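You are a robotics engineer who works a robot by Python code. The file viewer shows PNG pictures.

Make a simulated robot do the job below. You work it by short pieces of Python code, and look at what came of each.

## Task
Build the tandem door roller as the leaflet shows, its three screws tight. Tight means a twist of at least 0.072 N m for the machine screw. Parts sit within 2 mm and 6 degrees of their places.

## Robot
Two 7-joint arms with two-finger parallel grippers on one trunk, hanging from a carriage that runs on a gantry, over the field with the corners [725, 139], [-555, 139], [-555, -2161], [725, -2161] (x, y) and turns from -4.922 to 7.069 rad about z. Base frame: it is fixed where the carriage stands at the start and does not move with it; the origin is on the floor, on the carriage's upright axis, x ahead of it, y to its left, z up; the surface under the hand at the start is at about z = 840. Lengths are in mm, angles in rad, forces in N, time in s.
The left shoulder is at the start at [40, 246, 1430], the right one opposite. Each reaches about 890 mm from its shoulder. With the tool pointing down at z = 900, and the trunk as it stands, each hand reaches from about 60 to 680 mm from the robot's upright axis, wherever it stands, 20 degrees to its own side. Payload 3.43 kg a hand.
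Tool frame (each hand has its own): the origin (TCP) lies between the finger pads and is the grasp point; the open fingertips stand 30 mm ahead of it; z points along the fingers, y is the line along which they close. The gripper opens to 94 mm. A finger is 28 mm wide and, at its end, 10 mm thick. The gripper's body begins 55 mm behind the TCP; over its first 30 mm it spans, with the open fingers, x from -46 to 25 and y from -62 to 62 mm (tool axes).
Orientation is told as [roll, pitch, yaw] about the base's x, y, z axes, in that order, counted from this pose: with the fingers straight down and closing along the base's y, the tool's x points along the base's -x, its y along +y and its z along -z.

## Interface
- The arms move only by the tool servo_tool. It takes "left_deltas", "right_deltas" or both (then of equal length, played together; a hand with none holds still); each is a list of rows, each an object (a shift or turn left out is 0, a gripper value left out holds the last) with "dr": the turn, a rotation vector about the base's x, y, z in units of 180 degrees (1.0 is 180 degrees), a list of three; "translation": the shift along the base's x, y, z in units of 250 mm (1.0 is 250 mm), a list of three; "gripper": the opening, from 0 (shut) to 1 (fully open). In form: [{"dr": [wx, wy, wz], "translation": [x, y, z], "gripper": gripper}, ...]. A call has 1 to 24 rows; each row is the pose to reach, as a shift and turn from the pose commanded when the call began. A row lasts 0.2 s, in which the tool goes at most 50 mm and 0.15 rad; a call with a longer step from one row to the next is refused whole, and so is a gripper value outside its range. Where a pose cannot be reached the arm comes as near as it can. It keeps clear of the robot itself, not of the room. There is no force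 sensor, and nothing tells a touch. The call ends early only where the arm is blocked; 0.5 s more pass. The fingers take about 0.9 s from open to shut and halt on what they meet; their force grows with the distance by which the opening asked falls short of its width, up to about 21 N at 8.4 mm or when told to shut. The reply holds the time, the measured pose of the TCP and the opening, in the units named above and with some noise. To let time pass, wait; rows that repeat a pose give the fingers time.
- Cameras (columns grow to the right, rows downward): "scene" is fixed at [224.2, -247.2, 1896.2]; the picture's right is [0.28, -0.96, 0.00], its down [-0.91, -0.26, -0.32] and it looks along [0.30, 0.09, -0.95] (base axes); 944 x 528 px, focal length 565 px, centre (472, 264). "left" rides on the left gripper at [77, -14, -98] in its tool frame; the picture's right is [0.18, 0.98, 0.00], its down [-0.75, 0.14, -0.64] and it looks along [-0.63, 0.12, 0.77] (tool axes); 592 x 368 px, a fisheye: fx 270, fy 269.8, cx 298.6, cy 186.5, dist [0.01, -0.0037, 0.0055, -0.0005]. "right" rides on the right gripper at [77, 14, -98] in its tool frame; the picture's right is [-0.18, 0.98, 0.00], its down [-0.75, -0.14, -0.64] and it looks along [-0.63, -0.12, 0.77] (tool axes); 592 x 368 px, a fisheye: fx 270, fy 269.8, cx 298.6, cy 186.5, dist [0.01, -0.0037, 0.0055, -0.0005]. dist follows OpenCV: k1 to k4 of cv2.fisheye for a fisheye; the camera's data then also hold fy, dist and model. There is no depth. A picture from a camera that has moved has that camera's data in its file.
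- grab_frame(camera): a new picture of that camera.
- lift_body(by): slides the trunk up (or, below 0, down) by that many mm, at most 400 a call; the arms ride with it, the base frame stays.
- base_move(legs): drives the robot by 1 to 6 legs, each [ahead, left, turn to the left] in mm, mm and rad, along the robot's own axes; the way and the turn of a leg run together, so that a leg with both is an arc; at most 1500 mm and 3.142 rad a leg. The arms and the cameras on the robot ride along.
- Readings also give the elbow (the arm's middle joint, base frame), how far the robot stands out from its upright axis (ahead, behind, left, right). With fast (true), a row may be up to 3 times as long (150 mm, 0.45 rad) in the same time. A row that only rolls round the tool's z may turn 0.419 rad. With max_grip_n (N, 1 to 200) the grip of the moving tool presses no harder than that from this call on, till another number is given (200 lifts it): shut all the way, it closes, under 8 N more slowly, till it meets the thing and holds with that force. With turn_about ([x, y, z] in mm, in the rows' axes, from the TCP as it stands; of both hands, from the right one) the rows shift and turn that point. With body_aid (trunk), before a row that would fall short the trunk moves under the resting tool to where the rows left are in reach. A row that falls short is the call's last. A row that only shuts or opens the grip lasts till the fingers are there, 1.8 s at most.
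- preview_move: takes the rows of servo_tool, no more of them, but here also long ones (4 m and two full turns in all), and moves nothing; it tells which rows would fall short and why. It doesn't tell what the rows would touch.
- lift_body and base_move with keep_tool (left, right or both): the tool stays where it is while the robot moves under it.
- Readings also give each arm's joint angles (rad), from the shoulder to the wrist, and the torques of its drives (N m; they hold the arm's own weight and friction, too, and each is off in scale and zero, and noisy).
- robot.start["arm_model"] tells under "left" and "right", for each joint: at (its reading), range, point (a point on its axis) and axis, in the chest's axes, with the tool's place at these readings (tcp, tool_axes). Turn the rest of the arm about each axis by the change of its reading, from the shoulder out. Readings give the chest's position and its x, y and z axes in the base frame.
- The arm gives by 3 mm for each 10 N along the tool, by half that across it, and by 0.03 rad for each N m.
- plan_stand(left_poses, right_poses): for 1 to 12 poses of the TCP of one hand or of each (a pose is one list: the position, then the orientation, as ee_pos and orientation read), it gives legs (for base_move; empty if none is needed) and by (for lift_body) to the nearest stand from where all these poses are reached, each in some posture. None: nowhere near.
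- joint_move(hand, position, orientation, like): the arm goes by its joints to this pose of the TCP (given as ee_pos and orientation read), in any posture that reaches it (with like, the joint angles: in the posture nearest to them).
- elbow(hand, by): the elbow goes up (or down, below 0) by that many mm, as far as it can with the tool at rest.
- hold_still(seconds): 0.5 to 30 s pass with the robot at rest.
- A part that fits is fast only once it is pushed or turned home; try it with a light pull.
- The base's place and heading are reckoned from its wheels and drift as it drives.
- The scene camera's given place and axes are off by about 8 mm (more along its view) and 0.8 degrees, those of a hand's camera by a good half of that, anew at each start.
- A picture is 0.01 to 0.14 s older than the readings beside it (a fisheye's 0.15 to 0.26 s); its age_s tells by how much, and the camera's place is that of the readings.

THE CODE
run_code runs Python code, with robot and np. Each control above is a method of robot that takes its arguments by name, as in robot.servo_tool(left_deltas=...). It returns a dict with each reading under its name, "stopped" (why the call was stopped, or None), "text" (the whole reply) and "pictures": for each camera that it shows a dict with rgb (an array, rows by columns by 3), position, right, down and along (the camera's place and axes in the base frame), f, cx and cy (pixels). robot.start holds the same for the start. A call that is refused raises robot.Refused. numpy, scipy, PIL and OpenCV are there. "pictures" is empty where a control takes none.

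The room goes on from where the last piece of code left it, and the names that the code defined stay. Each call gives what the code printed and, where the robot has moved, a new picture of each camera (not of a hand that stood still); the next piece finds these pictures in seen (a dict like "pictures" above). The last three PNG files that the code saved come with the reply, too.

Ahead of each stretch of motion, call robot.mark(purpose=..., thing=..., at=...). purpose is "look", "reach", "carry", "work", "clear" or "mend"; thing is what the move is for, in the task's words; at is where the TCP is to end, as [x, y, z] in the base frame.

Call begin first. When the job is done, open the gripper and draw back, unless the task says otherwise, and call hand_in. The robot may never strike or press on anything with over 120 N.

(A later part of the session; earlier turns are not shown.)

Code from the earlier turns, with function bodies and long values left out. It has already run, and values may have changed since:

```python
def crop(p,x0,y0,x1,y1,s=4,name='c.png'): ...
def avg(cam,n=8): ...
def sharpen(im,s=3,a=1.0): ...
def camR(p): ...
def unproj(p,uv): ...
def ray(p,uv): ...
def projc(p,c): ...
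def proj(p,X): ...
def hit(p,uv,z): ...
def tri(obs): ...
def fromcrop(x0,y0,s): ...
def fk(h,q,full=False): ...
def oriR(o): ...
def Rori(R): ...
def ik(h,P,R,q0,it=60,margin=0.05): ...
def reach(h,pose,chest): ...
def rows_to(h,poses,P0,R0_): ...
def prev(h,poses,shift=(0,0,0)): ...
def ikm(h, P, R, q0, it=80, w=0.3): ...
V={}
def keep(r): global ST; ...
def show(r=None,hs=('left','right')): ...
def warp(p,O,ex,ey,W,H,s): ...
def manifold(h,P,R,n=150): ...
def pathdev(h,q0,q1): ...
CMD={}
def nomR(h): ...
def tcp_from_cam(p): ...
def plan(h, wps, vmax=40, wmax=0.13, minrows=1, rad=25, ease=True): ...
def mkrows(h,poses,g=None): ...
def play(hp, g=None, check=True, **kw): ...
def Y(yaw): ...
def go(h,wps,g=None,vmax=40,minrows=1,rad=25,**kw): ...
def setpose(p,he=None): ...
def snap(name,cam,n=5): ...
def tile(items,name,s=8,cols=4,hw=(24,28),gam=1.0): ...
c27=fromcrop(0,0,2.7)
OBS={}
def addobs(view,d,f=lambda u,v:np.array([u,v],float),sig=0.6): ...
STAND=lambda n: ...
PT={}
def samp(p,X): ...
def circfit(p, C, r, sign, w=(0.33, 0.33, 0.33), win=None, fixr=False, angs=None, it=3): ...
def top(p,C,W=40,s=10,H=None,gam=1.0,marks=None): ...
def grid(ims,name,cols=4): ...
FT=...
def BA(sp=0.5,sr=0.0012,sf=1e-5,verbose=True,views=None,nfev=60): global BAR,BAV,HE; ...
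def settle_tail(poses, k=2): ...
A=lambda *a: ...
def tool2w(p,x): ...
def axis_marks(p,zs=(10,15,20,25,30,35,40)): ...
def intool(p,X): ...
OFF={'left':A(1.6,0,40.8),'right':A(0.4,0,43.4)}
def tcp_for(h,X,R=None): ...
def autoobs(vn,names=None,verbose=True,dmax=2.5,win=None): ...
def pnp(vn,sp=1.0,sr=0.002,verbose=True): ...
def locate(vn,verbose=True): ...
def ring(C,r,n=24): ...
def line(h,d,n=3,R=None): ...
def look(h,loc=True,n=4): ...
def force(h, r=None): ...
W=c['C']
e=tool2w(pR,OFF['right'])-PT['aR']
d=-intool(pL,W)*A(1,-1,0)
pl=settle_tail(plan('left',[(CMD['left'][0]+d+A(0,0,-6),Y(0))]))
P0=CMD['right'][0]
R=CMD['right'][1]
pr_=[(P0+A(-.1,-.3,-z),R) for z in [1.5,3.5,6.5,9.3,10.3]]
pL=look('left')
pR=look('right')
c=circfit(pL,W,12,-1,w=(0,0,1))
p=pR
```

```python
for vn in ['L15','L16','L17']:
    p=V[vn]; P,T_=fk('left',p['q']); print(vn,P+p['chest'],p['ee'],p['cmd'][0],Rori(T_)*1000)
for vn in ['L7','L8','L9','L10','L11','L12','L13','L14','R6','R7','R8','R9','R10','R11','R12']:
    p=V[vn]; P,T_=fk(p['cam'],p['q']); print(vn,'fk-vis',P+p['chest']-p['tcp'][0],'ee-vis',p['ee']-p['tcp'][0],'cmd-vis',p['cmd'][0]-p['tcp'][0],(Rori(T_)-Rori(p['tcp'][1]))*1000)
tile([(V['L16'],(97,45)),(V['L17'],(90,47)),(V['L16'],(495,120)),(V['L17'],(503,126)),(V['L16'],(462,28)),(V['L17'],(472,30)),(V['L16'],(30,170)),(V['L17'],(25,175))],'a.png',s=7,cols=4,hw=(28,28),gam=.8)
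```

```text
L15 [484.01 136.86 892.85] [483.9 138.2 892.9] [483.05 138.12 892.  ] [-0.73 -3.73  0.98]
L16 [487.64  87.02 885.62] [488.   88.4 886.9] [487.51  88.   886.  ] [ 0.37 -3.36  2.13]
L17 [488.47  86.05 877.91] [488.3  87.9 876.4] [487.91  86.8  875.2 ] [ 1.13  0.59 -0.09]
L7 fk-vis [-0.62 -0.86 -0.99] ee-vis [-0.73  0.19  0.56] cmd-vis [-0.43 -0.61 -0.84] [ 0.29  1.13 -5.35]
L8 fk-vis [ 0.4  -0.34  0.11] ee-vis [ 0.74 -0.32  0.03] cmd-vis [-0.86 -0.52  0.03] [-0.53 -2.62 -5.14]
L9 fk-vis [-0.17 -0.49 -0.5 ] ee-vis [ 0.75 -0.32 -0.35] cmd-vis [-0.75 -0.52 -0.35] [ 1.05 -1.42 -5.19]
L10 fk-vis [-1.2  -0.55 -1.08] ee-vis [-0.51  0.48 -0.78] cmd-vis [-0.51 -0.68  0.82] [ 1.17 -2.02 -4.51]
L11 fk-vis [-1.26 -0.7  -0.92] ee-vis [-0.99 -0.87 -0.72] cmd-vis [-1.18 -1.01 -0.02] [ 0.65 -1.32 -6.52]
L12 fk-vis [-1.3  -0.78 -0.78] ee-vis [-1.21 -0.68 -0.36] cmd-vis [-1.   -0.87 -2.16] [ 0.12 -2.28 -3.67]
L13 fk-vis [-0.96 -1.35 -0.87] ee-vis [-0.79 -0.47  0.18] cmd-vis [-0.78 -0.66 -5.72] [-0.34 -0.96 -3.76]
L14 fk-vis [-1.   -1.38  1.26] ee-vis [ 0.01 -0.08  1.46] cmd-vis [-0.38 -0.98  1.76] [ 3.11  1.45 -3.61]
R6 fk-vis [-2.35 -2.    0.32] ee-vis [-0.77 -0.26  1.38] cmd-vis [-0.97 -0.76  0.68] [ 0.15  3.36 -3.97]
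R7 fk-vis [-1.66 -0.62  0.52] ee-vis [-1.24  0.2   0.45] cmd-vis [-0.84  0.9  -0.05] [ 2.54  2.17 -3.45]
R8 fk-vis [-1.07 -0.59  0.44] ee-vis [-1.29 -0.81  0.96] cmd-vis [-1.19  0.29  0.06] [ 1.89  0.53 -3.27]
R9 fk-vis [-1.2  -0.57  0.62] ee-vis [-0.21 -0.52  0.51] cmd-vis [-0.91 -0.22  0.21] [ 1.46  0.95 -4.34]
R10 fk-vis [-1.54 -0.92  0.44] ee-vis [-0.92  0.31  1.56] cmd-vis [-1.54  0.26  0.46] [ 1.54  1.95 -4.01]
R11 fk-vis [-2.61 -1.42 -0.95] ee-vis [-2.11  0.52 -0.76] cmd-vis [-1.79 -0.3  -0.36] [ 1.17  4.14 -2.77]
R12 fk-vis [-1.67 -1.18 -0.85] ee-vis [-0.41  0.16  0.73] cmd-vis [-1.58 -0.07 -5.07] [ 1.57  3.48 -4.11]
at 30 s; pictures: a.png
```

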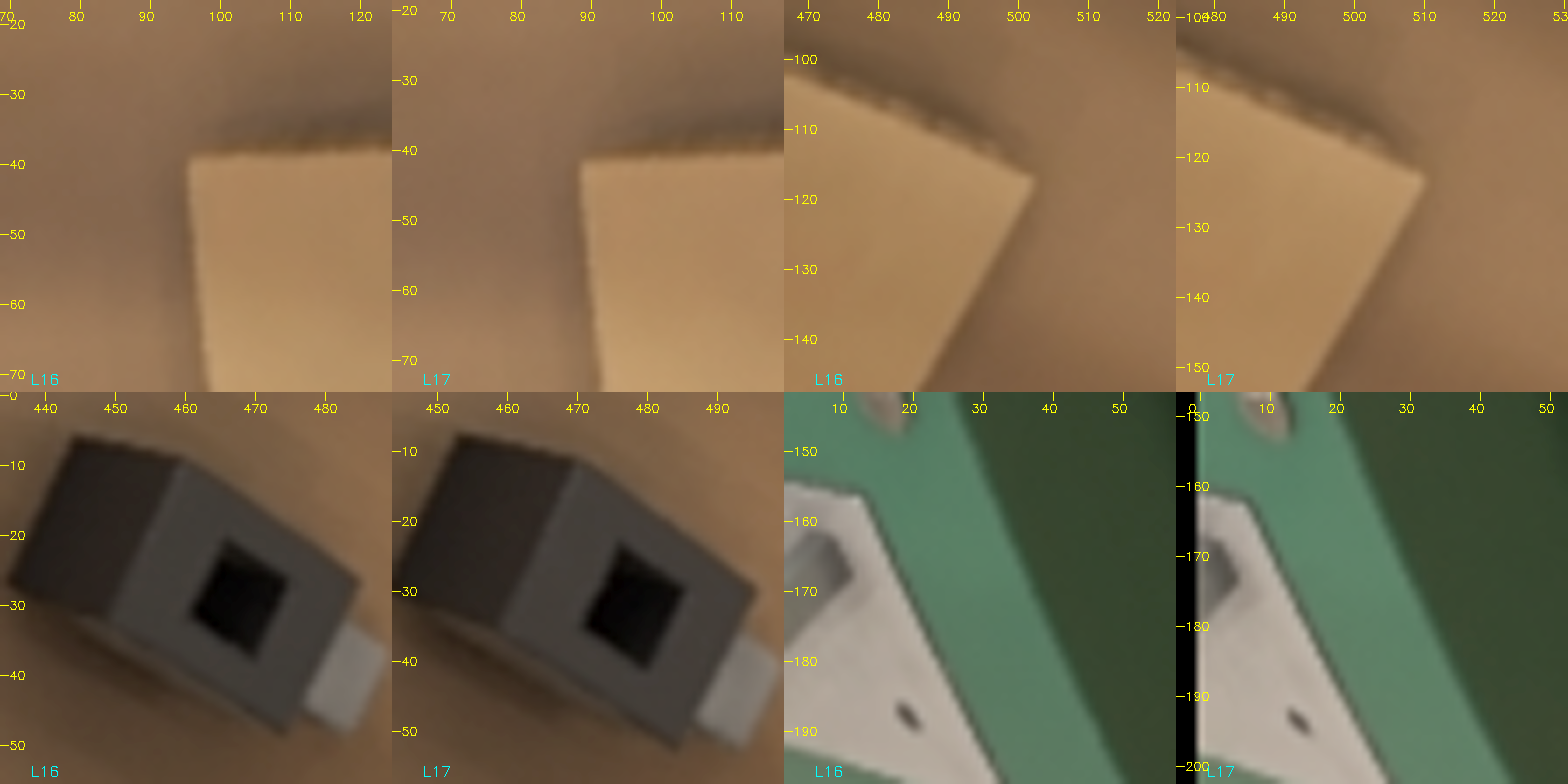

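```python
FKO={'left':A(.5,.6,.5),'right':A(.7,1.0,-.6)}
def blend(p):
    if 'ee_raw' not in p and p['cam']!='scene' and STAND(p['name'])==2 and p['name'][1:] not in ('3','4'):
        p['ee_raw']=p['ee'].copy(); p['ee']=(p['ee']+fk(p['cam'],p['q'])[0]+p['chest']+FKO[p['cam']])/2
for p in V.values():
    if 'cam' in p and 'ee' in p and p['cam']!='scene': blend(p)
_snap=snap
def snap(name,cam,n=5):
    p=_snap(name,cam,n); blend(p); return setpose(p)
addobs('L16',dict(boardFR=(95.3,38.7),boardFL=(502.5,116.8),hL=(19.3,187.8),brush1=(467.5,29.0)),sig=.3)
addobs('L17',dict(boardFR=(88.3,41.3),boardFL=(510.3,123.0),hL=(13.9,193.4),brush1=(478.0,32.0)),sig=.3)
addobs('L15',dict(boardFR=(135,131),boardFL=(1182,261)),c27,sig=.4)
for vn in ['L16','L17']:
    c=circfit(V[vn],W,12,-1,w=(0,0,1)); OBS[(vn,'wash2b')]=(proj(V[vn],c['C']),.25)
V.pop('S2',None)
BA(verbose=['L15','L16','L17','R10','R11','R12'])
print({k:PT[k] for k in ['boardFR','boardFL','wash2','wash2b','wash3','wash4','brush1','aL','aR','hL','axle1','axle2']})
p=V['L17']; print(p['tcp'][0],intool(p,PT['wash2b']),intool(p,PT['boardFL']),intool(p,PT['boardFR']))
```

```text
L15 3 rms 0.28 d [-0.9  -0.15  0.25 -0.06  0.04 -0.07] []
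L16 5 rms 0.15 d [ 0.1   0.27 -0.4   0.23 -0.01  0.08] []
L17 5 rms 0.13 d [ 0.06 -0.05  0.71 -0.36 -0.01  0.02] []
R10 7 rms 0.11 d [-0.17 -0.16 -0.67 -0.09  0.03  0.18] []
R11 6 rms 0.11 d [ 0.93 -0.04  1.09 -0.04 -0.12  0.23] []
R12 6 rms 0.16 d [-0.34  0.07  0.3  -0.   -0.01  0.29] []
it 3 HE L [-6.29  0.09  4.1  -3.4   1.39 -1.35] [0.42 0.2  0.69 0.44 0.35 0.24]
HE R [ 7.08  6.66 -0.1  -0.12 -0.77  0.04] [0.46 0.21 0.71 0.38 0.33 0.25]
finger [ 1.49  0.61  0.09 -0.11] Roff [ 0.58 -0.49 -0.04] intr [ 0.  0. -0.  0. -0. -0.]
{'boardFR': array([445.93, -35.61, 845.67]), 'boardFL': array([445.76, 212.95, 847.64]), 'wash2': array([483.04, 138.11, 848.51]), 'wash2b': array([489.  ,  87.09, 847.48]), 'wash3': array([680.98, 152.86, 840.89]), 'wash4': array([744.88, 139.75, 840.78]), 'brush1': array([407.54, 155.15, 856.13]), 'aL': array([ 535.47, -175.01,  872.19]), 'aR': array([ 535.44, -247.2 ,  872.16]), 'hL': array([ 554.56, -136.96,  872.14]), 'axle1': array([528.77, 120.99, 873.21]), 'axle2': array([ 623.48, -391.96,  864.97])}
[488.7   87.23 878.11] [-0.3  -0.17 30.63] [ 42.31 125.92  30.57] [  43.4  -122.64   32.34]
at 30 s; pictures: none, as the robot has not moved
```

```python
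robot.mark(purpose='work',thing='axle pin: light pull',at=[536.2,-246.5,914])
play({'left':line('left',[0.3,0.2,1.9],3),'right':line('right',[0.5,0,8.2],3)},{'left':[36,30,0]}); show()
pL=look('left'); pR=look('right')
print('pin end',tool2w(pR,OFF['right'])-PT['aR'],'cmd',CMD['right'][0])
tile([(V['R12'],(288,155)),(pR,(288,155)),(pL,(300,135))],'a.png',s=8,cols=3,hw=(32,32),gam=.8)
```

```text
t 30.8 stopped None chest [266.1, -201.6, 1520.1]
  left [488.9, 87.3, 879.0] [0.002, 0.002, 0.005] w 22.5 q [-0.529, 0.075, 0.126, 1.766, -0.387, -1.225, 0.297] tau [-0.93, 2.83, 0.35, 6.89, 0.41, -0.21, 0.1]
  right [536.2, -246.3, 914.8] [-0.005, 0.002, 0.005] w 6.4 q [0.841, 0.297, -1.831, 1.574, -1.065, -0.695, 2.759] tau [14.05, -2.58, 5.93, 4.98, -0.08, 0.34, 0.12]
L18 n 1 ['hL'] rms 0.02 tcp [489.38  87.34 878.09] ori(mrad) [2.37 2.1  5.28] d [ 0.21  0.33 -0.41]
R13 n 5 ['hL', 'hM', 'jigBL', 'jigFL', 'jigFR'] rms 0.33 tcp [ 535.62 -247.07  913.77] ori(mrad) [-4.47  1.91  4.39] d [-0.89  0.3  -0.86]
pin end [-0.41 -0.07 -1.98] cmd [ 535.12 -246.53  915.6 ]
at 31 s; pictures: scene, right, left, a.png
```

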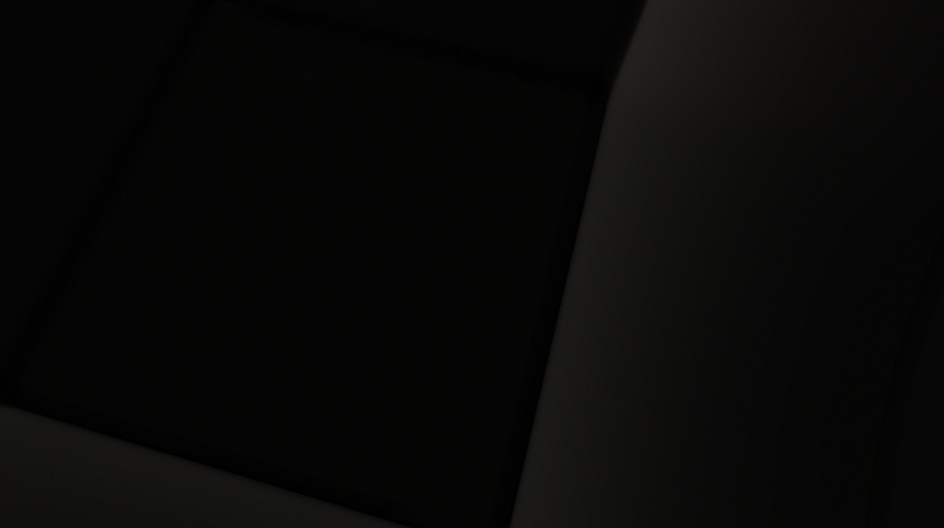

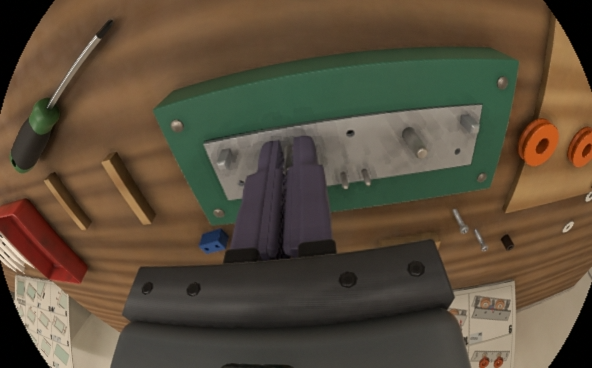

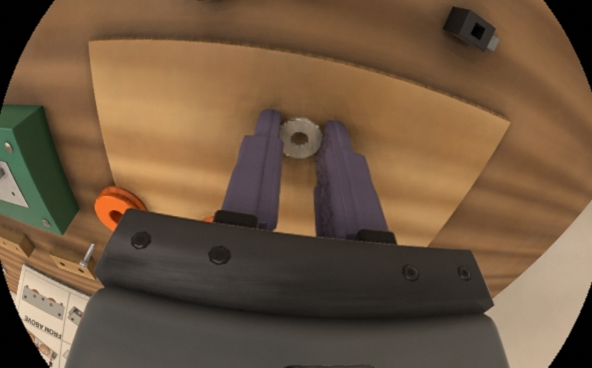

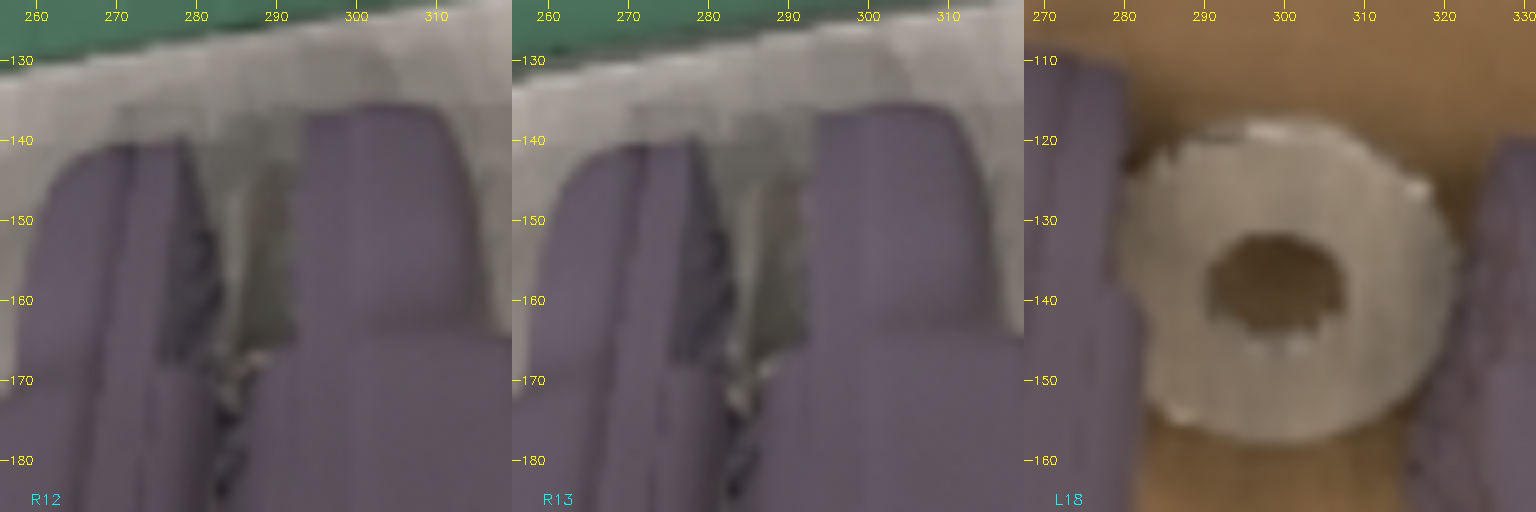

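```python
play({'right':line('right',[0,0,2.0],2)}); show(hs=['right'])
pR=look('right')
print('pin end',tool2w(pR,OFF['right'])-PT['aR'],'cmd',CMD['right'][0])
tile([(V['R12'],(288,155)),(V['R13'],(288,155)),(pR,(288,155))],'a.png',s=8,cols=3,hw=(32,32),gam=.8)
```

```text
t 31.3 stopped None chest [266.0, -201.6, 1520.2]
  right [535.8, -246.7, 916.6] [-0.005, 0.002, 0.005] w 6.4 q [0.841, 0.298, -1.829, 1.58, -1.07, -0.695, 2.763] tau [14.56, -2.9, 6.66, 4.93, -0.1, 0.3, 0.06]
R14 n 4 ['hL', 'jigBL', 'jigFL', 'jigFR'] rms 0.21 tcp [ 535.62 -247.3   914.85] ori(mrad) [-5.    2.56  4.82] d [ 0.01  0.04 -1.46]
pin end [-0.43 -0.32 -0.91] cmd [ 535.12 -246.53  917.6 ]
at 31 s; pictures: scene, a.png
```

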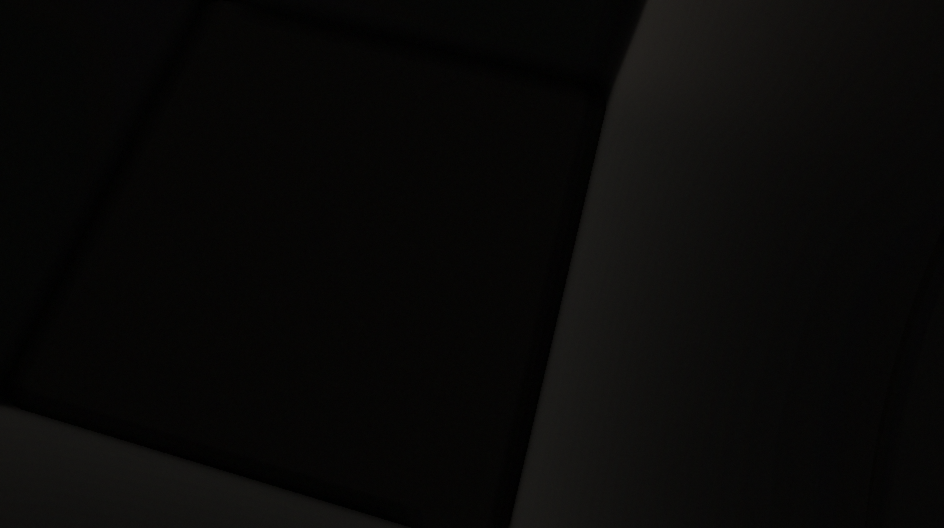

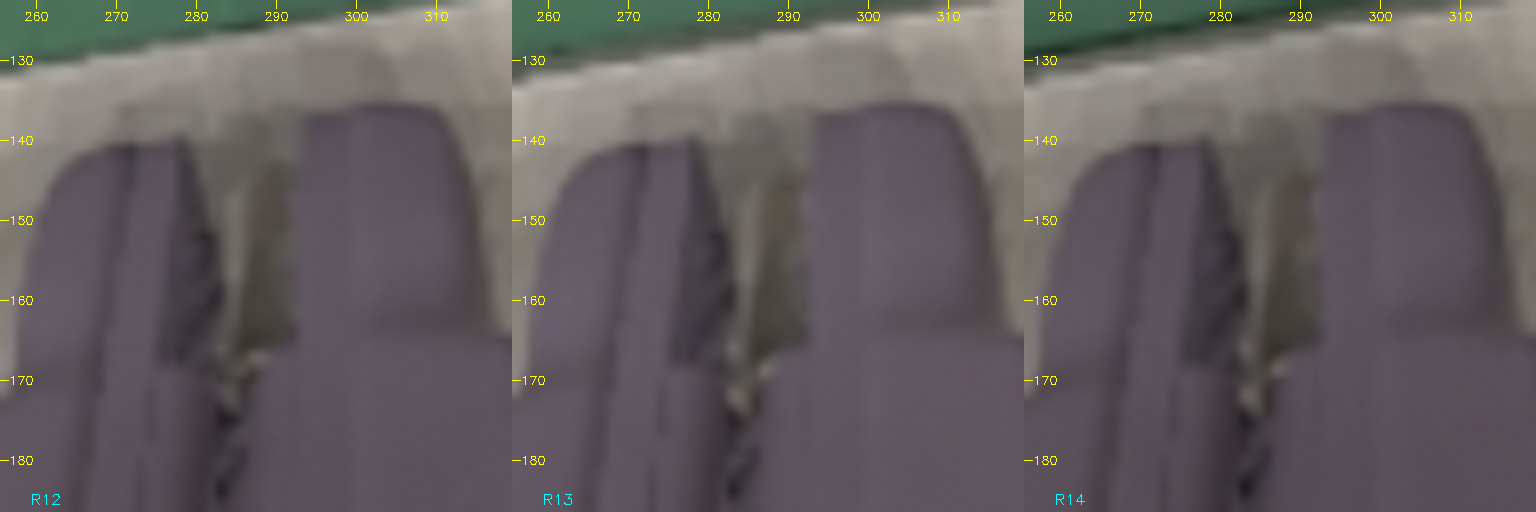

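```python
robot.mark(purpose='clear',thing='axle pin',at=[535.3,-246.5,912])
P0=CMD['right'][0]
play({'right':[(P0+A(0,0,-z),Y(0)) for z in [3,5.5,6.2,6.2,6.2]]},{'right':[0,0,0,18,18]})
B=A(418.8,-248.8,895)
robot.mark(purpose='reach',thing='bush',at=[float(x) for x in B])
pr_=settle_tail(plan('right',[(A(535.1,-246.5,942),Y(0)),(A(B[0]+10,B[1],938),Y(0)),(B,Y(0))],rad=20,vmax=30))
play({'right':pr_},{'right':[18,18,18,28]}); show(hs=['right'])
FT.pop('aR')
pR=look('right')
grid([top(pR,[535,-211,872.2],190,8,70),np.hstack([top(pR,[418.8,-248.8,849],38,10,38),top(pR,[409,-192,855],38,10,38),top(pR,[442,-170,866],38,10,38),top(V['R14'],[535,-290,872.2],38,10,38)])][:1],'a.png',1)
grid([top(pR,[418.8,-248.8,849],38,10,38),top(pR,[409,-192,855],38,10,38),top(pR,[442,-170,866],38,10,38)],'b.png',3)
```

```text
t 34.5 stopped None chest [266.0, -201.6, 1520.3]
  right [419.0, -247.9, 895.5] [-0.002, 0.0, 0.004] w 27.4 q [0.511, 0.382, -1.71, 1.693, -0.993, -1.018, 2.63] tau [8.74, -1.93, 3.21, 5.85, 0.05, 0.26, -0.01]
R15 n 0 [] rms nan tcp [ 419.84 -249.12  894.77] ori(mrad) [-2.  0.  4.] d [0. 0. 0.]
at 35 s; pictures: scene, right, a.png, b.png
```

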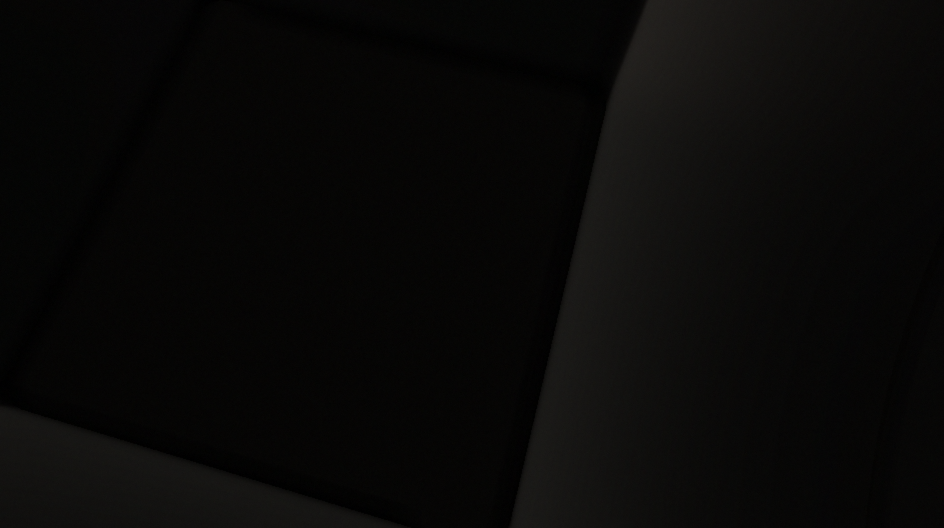

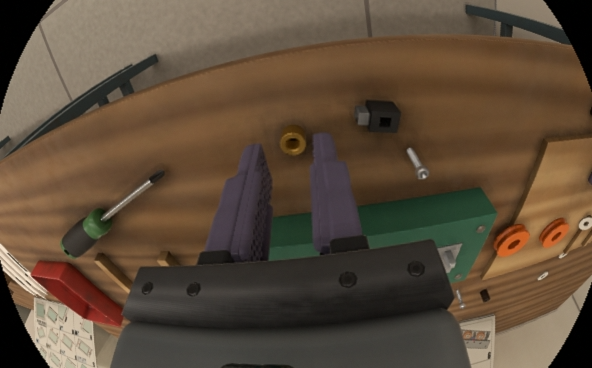

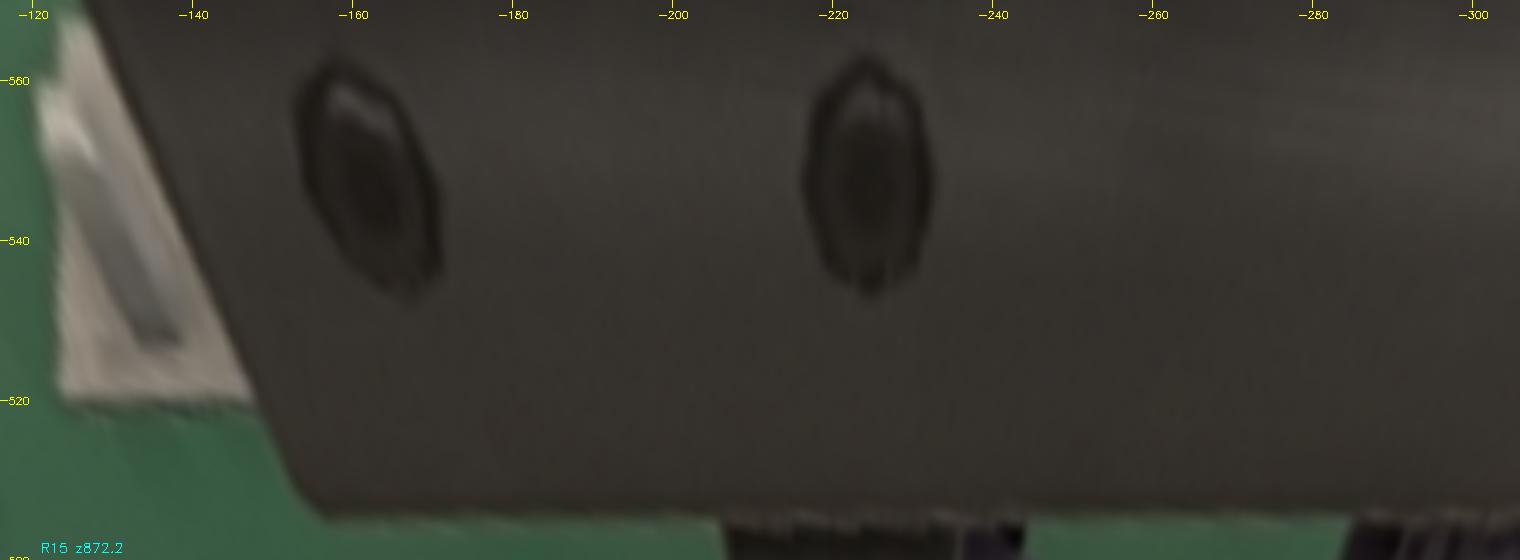

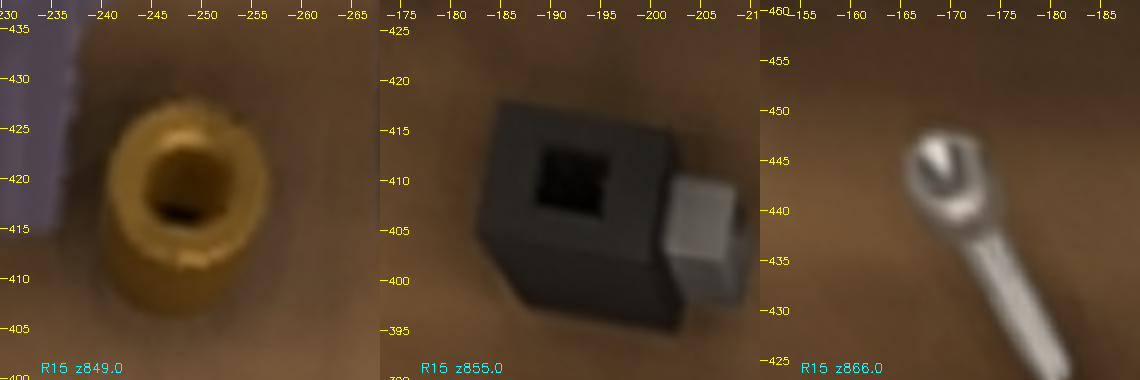

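```python
ZT=839.0; TIP=31.5
c=circfit(pR,[418.8,-248.8,850.7],8,-1,w=(1,0,-1)); print(c['C'],c['r'],c['mad'],c['inl'])
c2=circfit(pR,[418.8,-248.8,850.7],4.4,1,w=(1,.5,-1)); print(c2['C'],c2['r'],c2['mad'],c2['inl'])
d=c['C']-pR['tcp'][0]; d[2]=ZT+5+TIP-pR['tcp'][0][2]; print(d)
robot.mark(purpose='reach',thing='bush',at=[float(x) for x in pR['tcp'][0]+d])
ps=line('right',d,4)
play({'right':ps+[ps[-1]]},{'right':[28,28,28,28,0]}); show(hs=['right'])
pR=look('right')
def inhand(p,zt,r,sign,w=(.33,.33,.33),x0=(0,0),angs=None,fixr=False,win=None):
    C=tool2w(p,[x0[0],x0[1],zt]); c=circfit(p,C,r,sign,w=w,angs=angs,fixr=fixr,win=win); print('inhand',intool(p,c['C']),'r %.2f mad %.2f inl %.2f'%(c['r'],c['mad'],c['inl'])); return intool(p,c['C']),c
zt=pR['tcp'][0][2]-850.7
o,c=inhand(pR,zt,4.4,1,(1,.5,-1))
tile([(pR,(290,160),proj(pR,c['E']))],'a.png',s=12,cols=1,hw=(32,32),gam=.7)
```

```text
[ 418.26 -248.28  850.7 ] 7.928803650242553 0.22274954166298008 0.9305555555555556
[ 418.24 -248.21  850.7 ] 3.939874150858733 0.18471669474927796 0.7083333333333334
[ -1.58   0.84 -19.27]
t 36.4 stopped None chest [266.0, -201.6, 1520.3]
  right [418.3, -246.2, 876.2] [0.0, 0.0, 0.004] w 14.7 q [0.511, 0.367, -1.749, 1.632, -0.892, -0.991, 2.557] tau [8.14, -2.34, 3.33, 6.07, 0.01, 0.21, 0.02]
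R16 n 0 [] rms nan tcp [ 419.07 -247.33  875.68] ori(mrad) [0. 0. 4.] d [0. 0. 0.]
inhand [ 0.6   1.39 24.98] r 3.89 mad 0.82 inl 0.31
at 36 s; pictures: scene, right, a.png
```

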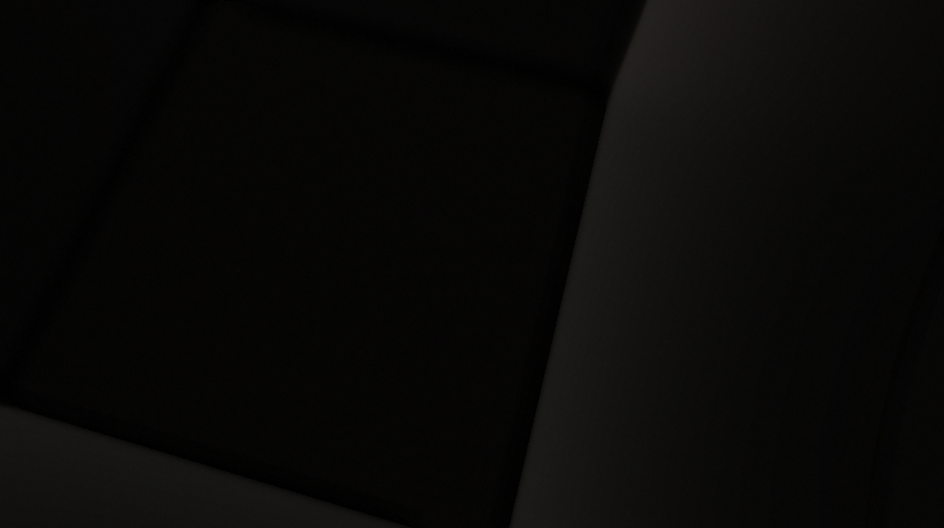

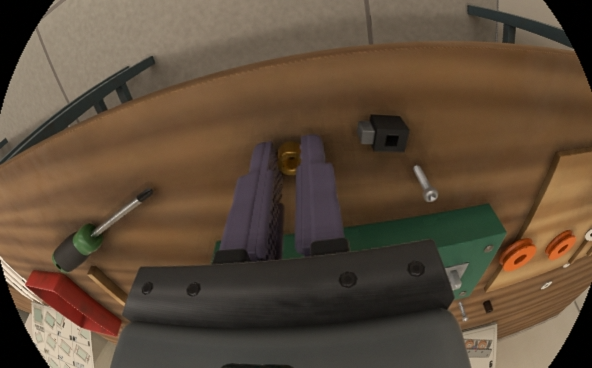

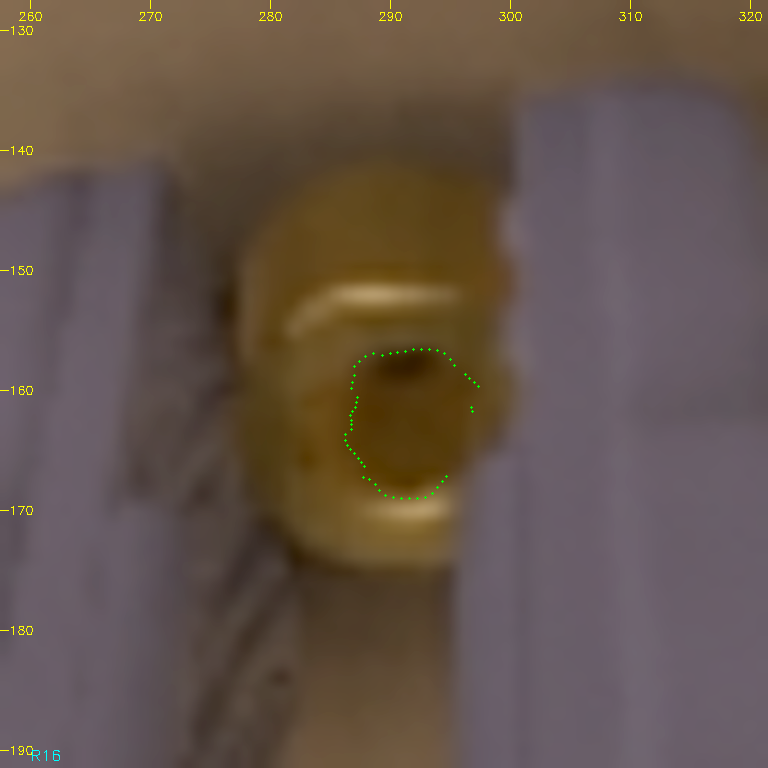

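```python
ZP=872.2
OFF['right']=A(0.6,0,25+11.7)
o,c=inhand(V['L18'],30.0,12,-1,(0,0,1),angs=np.r_[np.linspace(-.9,.9,25),np.linspace(2.3,4,20)])
OFF['left']=A(o[0],0,31.5)
PINL=A(*PT['aL'][:2],ZP+23); PINR=A(*PT['aR'][:2],ZP+23)
T=tcp_for('left',PINL+A(0,0,4))+A(-.7,-.7,0)
robot.mark(purpose='carry',thing='washer',at=[float(x) for x in T])
P0=CMD['left'][0]
pl=settle_tail(plan('left',[(A(P0[0],P0[1],945),Y(0)),(A(T[0],T[1],945),Y(0)),(T,Y(0))],rad=25))
P0=CMD['right'][0]
pr_=plan('right',[(A(P0[0],P0[1],935),Y(0)),(A(480,-400,945),Y(0))],rad=25,vmax=35)
play({'left':pl,'right':pr_}); show()
pL=look('left'); pR=look('right')
o,c=inhand(pL,30.0,12,-1,(0,0,1),angs=np.r_[np.linspace(-.9,.9,25),np.linspace(2.3,4,20)])
print('err',tool2w(pL,[o[0],0,31.5])-PINL)
tile([(pL,(300,130),proj(pL,np.r_[c['E'],ring(PINL,3),ring(PT['aL'],4)])),(pR,proj(pR,PINR-A(0,0,10)),proj(pR,np.r_[ring(PINR,3),ring(PT['aR'],4)]))],'a.png',s=12,cols=2,hw=(32,32),gam=.8)
```

```text
inhand [-0.62  0.14 30.  ] r 12.28 mad 0.23 inl 0.64
t 38.9 stopped None chest [266.7, -201.4, 1521.3]
  left [533.7, -176.6, 932.2] [0.002, 0.002, 0.005] w 22.5 q [-0.147, 0.145, -0.747, 1.691, -0.077, -1.487, 0.836] tau [3.84, -3.43, -0.57, 8.26, 0.33, -0.26, 0.13]
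  right [482.5, -400.3, 945.2] [-0.002, 0.0, 0.004] w 14.7 q [0.541, 0.85, -1.524, 1.962, -0.993, -0.862, 2.395] tau [8.72, 4.16, 4.17, 5.45, 0.13, 0.29, 0.02]
L19 n 5 ['hR', 'hM', 'jigBR', 'jigFL', 'jigFR'] rms 0.16 tcp [ 534.92 -176.52  933.87] ori(mrad) [1.36 1.9  4.88] d [ 0.51 -0.11  1.92]
R17 n 2 ['hR', 'hM'] rms 0.05 tcp [ 481.49 -400.91  944.57] ori(mrad) [-1.75  0.43  4.69] d [-1.31  0.12 -0.09]
inhand [-0.55 -0.19 30.  ] r 12.56 mad 0.28 inl 0.60
err [-0.06 -1.46  7.17]
at 39 s; pictures: scene, right, left, a.png
```

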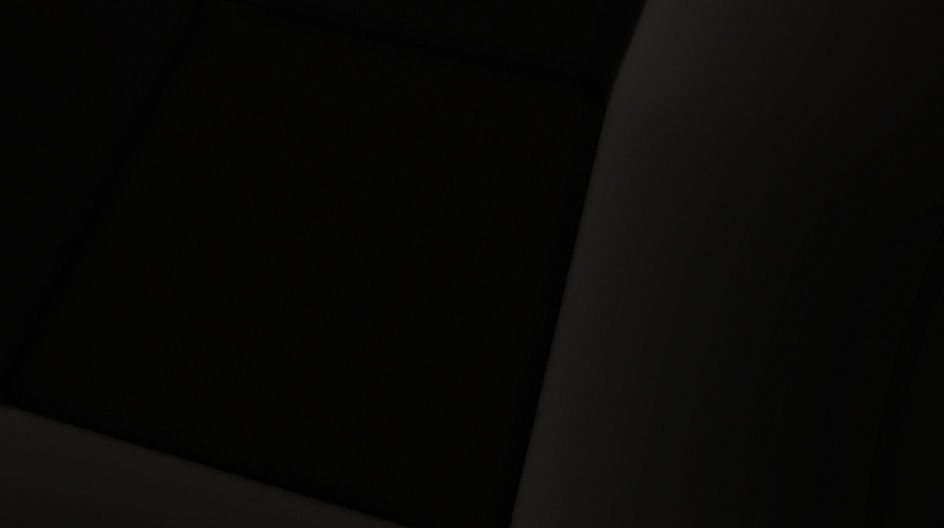

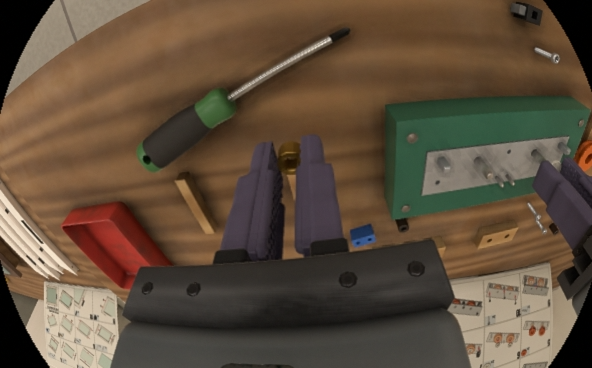

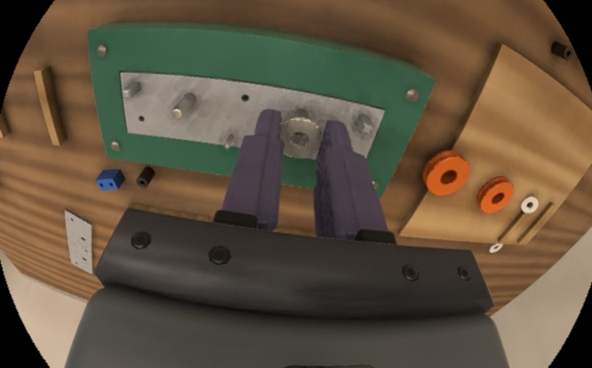

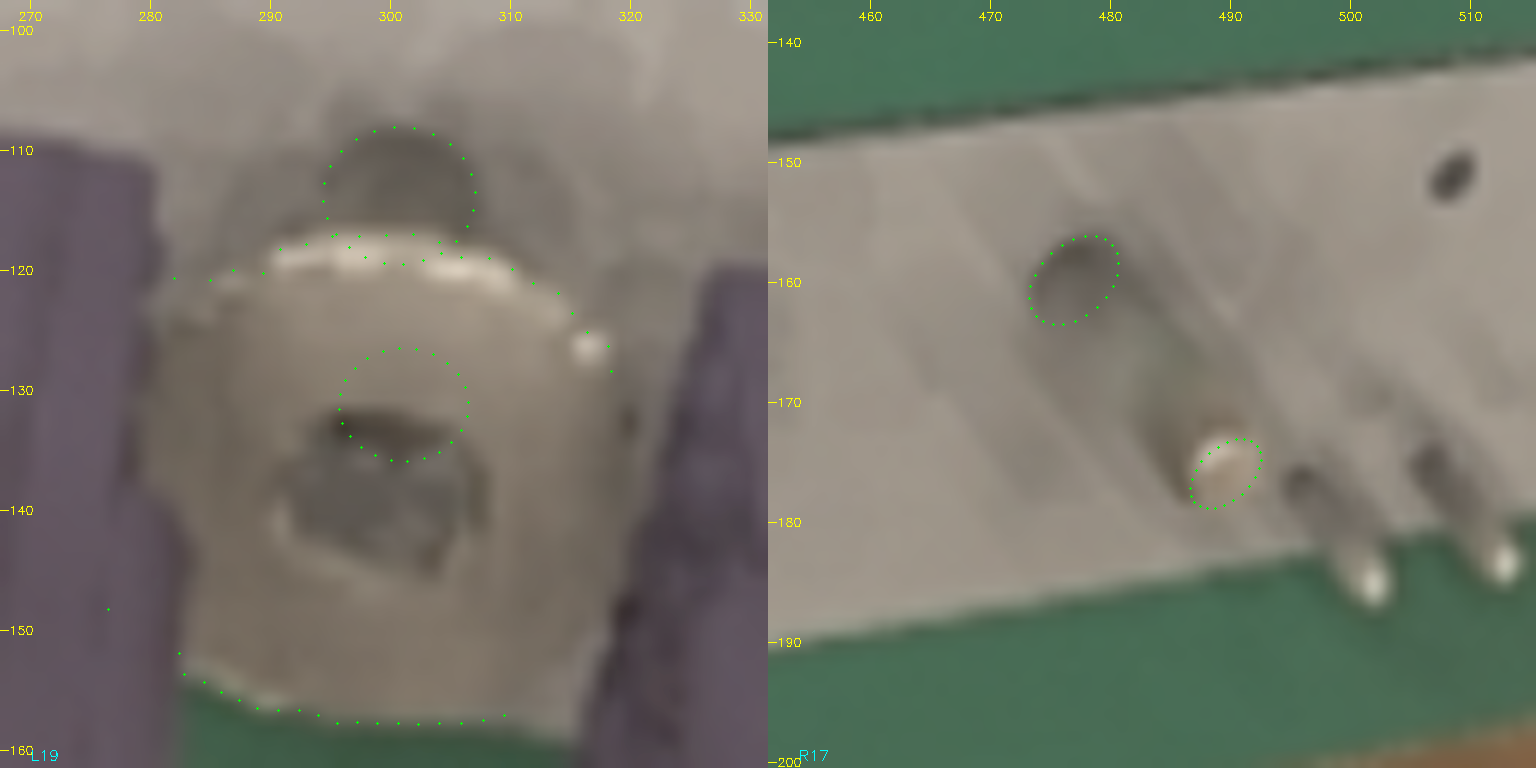

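```python
OFF['left']=A(-0.6,0,31.5)
def align(h,X,p,dz,n=3,gain=1.0,**kw):
    e=tool2w(p,OFF[h])-X
    play({h:line(h,[-e[0]*gain,-e[1]*gain,dz-e[2]],n)},**kw)
    p=look(h); e=tool2w(p,OFF[h])-X; print('err',e,'cmd-vis',CMD[h][0]-p['tcp'][0]); return p,e
robot.mark(purpose='carry',thing='washer',at=[535,-175,904])
pL,e=align('left',PINL,pL,1.5)
tile([(pL,(300,130),proj(pL,np.r_[ring(PINL,3),ring(PT['aL'],4)]))],'a.png',s=12,cols=1,hw=(32,32),gam=.8)
```

```text
L20 n 6 ['hR', 'hM', 'cov_h1', 'jigBR', 'jigFL', 'jigFR'] rms 0.14 tcp [ 533.49 -174.48  926.91] ori(mrad) [1.23 1.93 4.54] d [-1.36 -0.73  0.13]
err [-1.44  0.57  0.21] cmd-vis [ 0.67  0.23 -1.88]
at 40 s; pictures: scene, left, a.png
```

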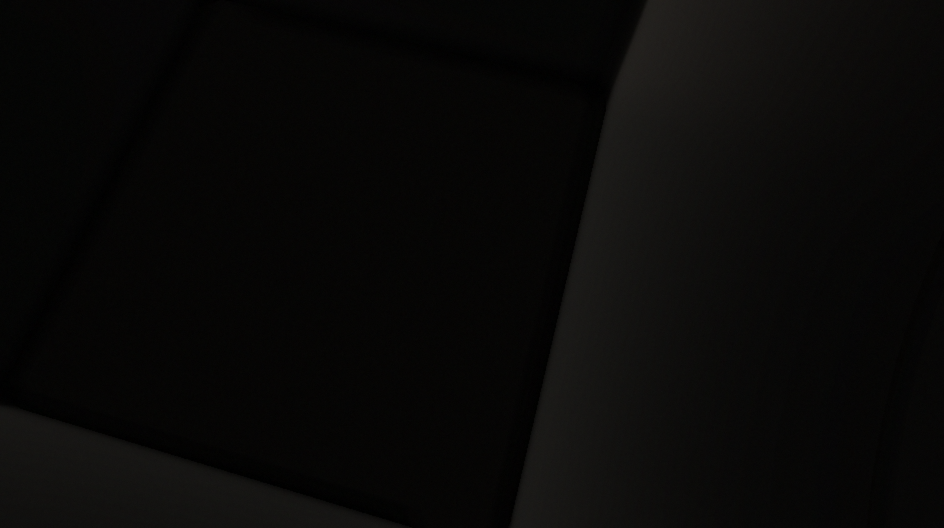

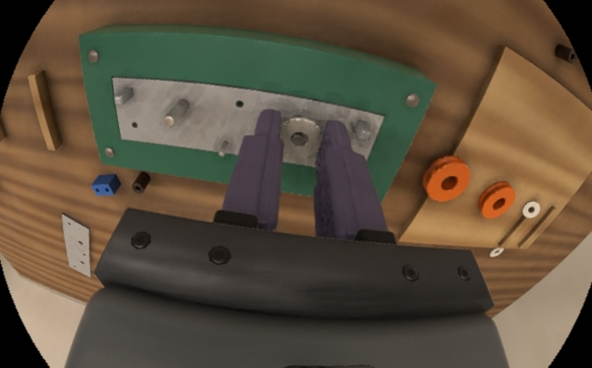

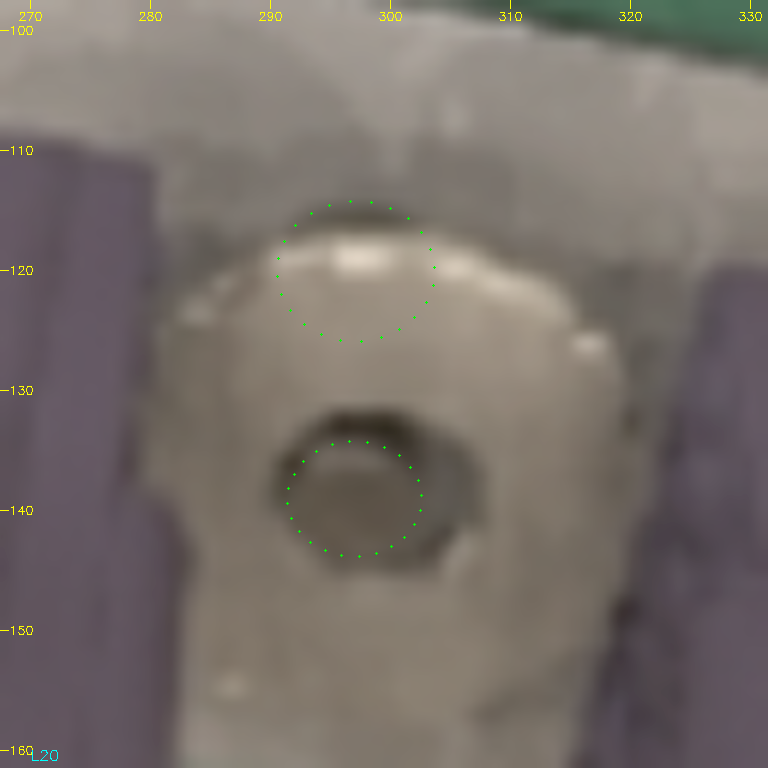

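```python
pL=look('left'); print('err',tool2w(pL,OFF['left'])-PINL, pL['age_s'])
print(np.abs(pL['rgb'].astype(float)-V['L20']['rgb']).mean())
tile([(pL,(300,130),proj(pL,np.r_[ring(PINL,3),ring(PT['aL'],4)]))],'a.png',s=12,cols=1,hw=(32,32),gam=.8)
for vn in ['L19','L20',pL['name']]:
    p=V[vn]; print(vn,{k[1]:OBS[k][0].round(2) for k in OBS if k[0]==vn})
```

```text
L21 n 6 ['hR', 'hM', 'cov_h1', 'jigBR', 'jigFL', 'jigFR'] rms 0.13 tcp [ 533.46 -174.47  926.96] ori(mrad) [1.32 2.   4.61] d [-1.39 -0.71  0.18]
err [-1.48  0.59  0.26] 0.241
2.297254455542499
L19 {'hR': array([141.  , 118.35]), 'hM': array([244.7 ,  97.58]), 'jigBR': array([115.14, 145.77]), 'jigFL': array([411.79,  94.81]), 'jigFR': array([101.28,  50.51])}
L20 {'hR': array([134.24, 124.63]), 'hM': array([239.19, 103.64]), 'cov_h1': array([ 68.87, 223.41]), 'jigBR': array([109.23, 152.02]), 'jigFL': array([412.19, 100.09]), 'jigFR': array([93.06, 55.66])}
L21 {'hR': array([134.24, 124.64]), 'hM': array([239.18, 103.65]), 'cov_h1': array([ 68.86, 223.41]), 'jigBR': array([109.22, 152.08]), 'jigFL': array([412.09, 100.13]), 'jigFR': array([93.08, 55.67])}
at 40 s; pictures: a.png
```

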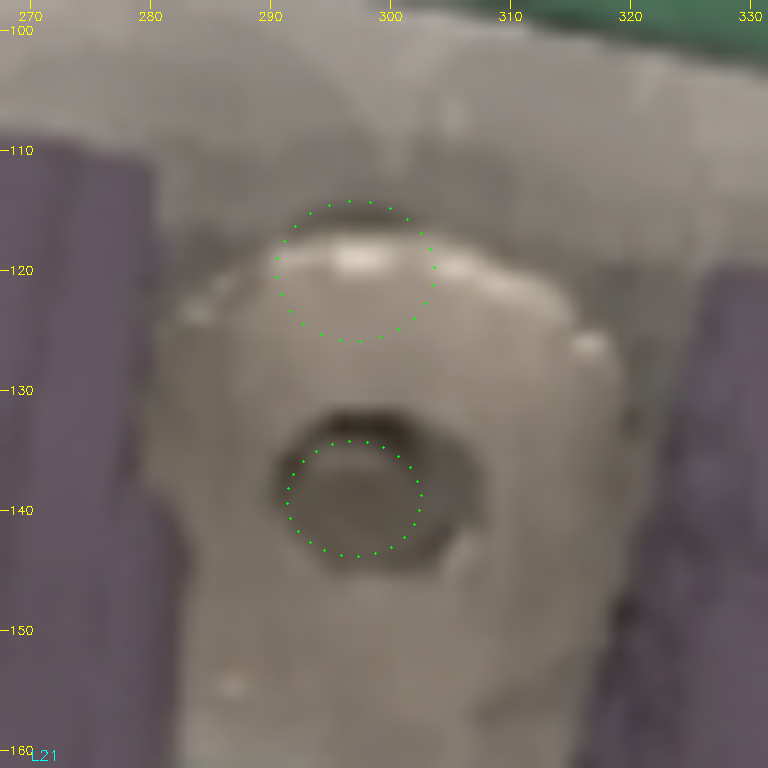

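```python
def down(h,corr,zs,**kw):
    P0,R=CMD[h]; c=A(corr[0],corr[1],0)
    return play({h:[(P0+c-A(0,0,z),R) for z in zs]},**kw)
down('left',(1.7,-0.9),[-0.3,0.5,2.5,5,5]); show(hs=['left'])
pL=look('left'); print('err',tool2w(pL,OFF['left'])-PINL)
tile([(pL,(300,135),proj(pL,np.r_[ring(PINL,3),ring(PT['aL'],4)]))],'a.png',s=12,cols=1,hw=(32,32),gam=.8)
```

```text
t 40.9 stopped None chest [266.7, -201.3, 1521.2]
  left [535.2, -175.4, 919.8] [0.002, 0.002, 0.005] w 22.5 q [-0.141, 0.143, -0.747, 1.655, -0.075, -1.456, 0.833] tau [3.78, -4.31, -0.68, 8.2, 0.35, -0.23, 0.12]
L22 n 6 ['hR', 'hM', 'cov_h1', 'jigBR', 'jigFL', 'jigFR'] rms 0.20 tcp [ 535.44 -175.45  922.36] ori(mrad) [1.02 1.08 5.27] d [-0.25 -0.24  2.16]
err [ 0.54 -0.4  -4.34]
at 41 s; pictures: scene, left, a.png
```

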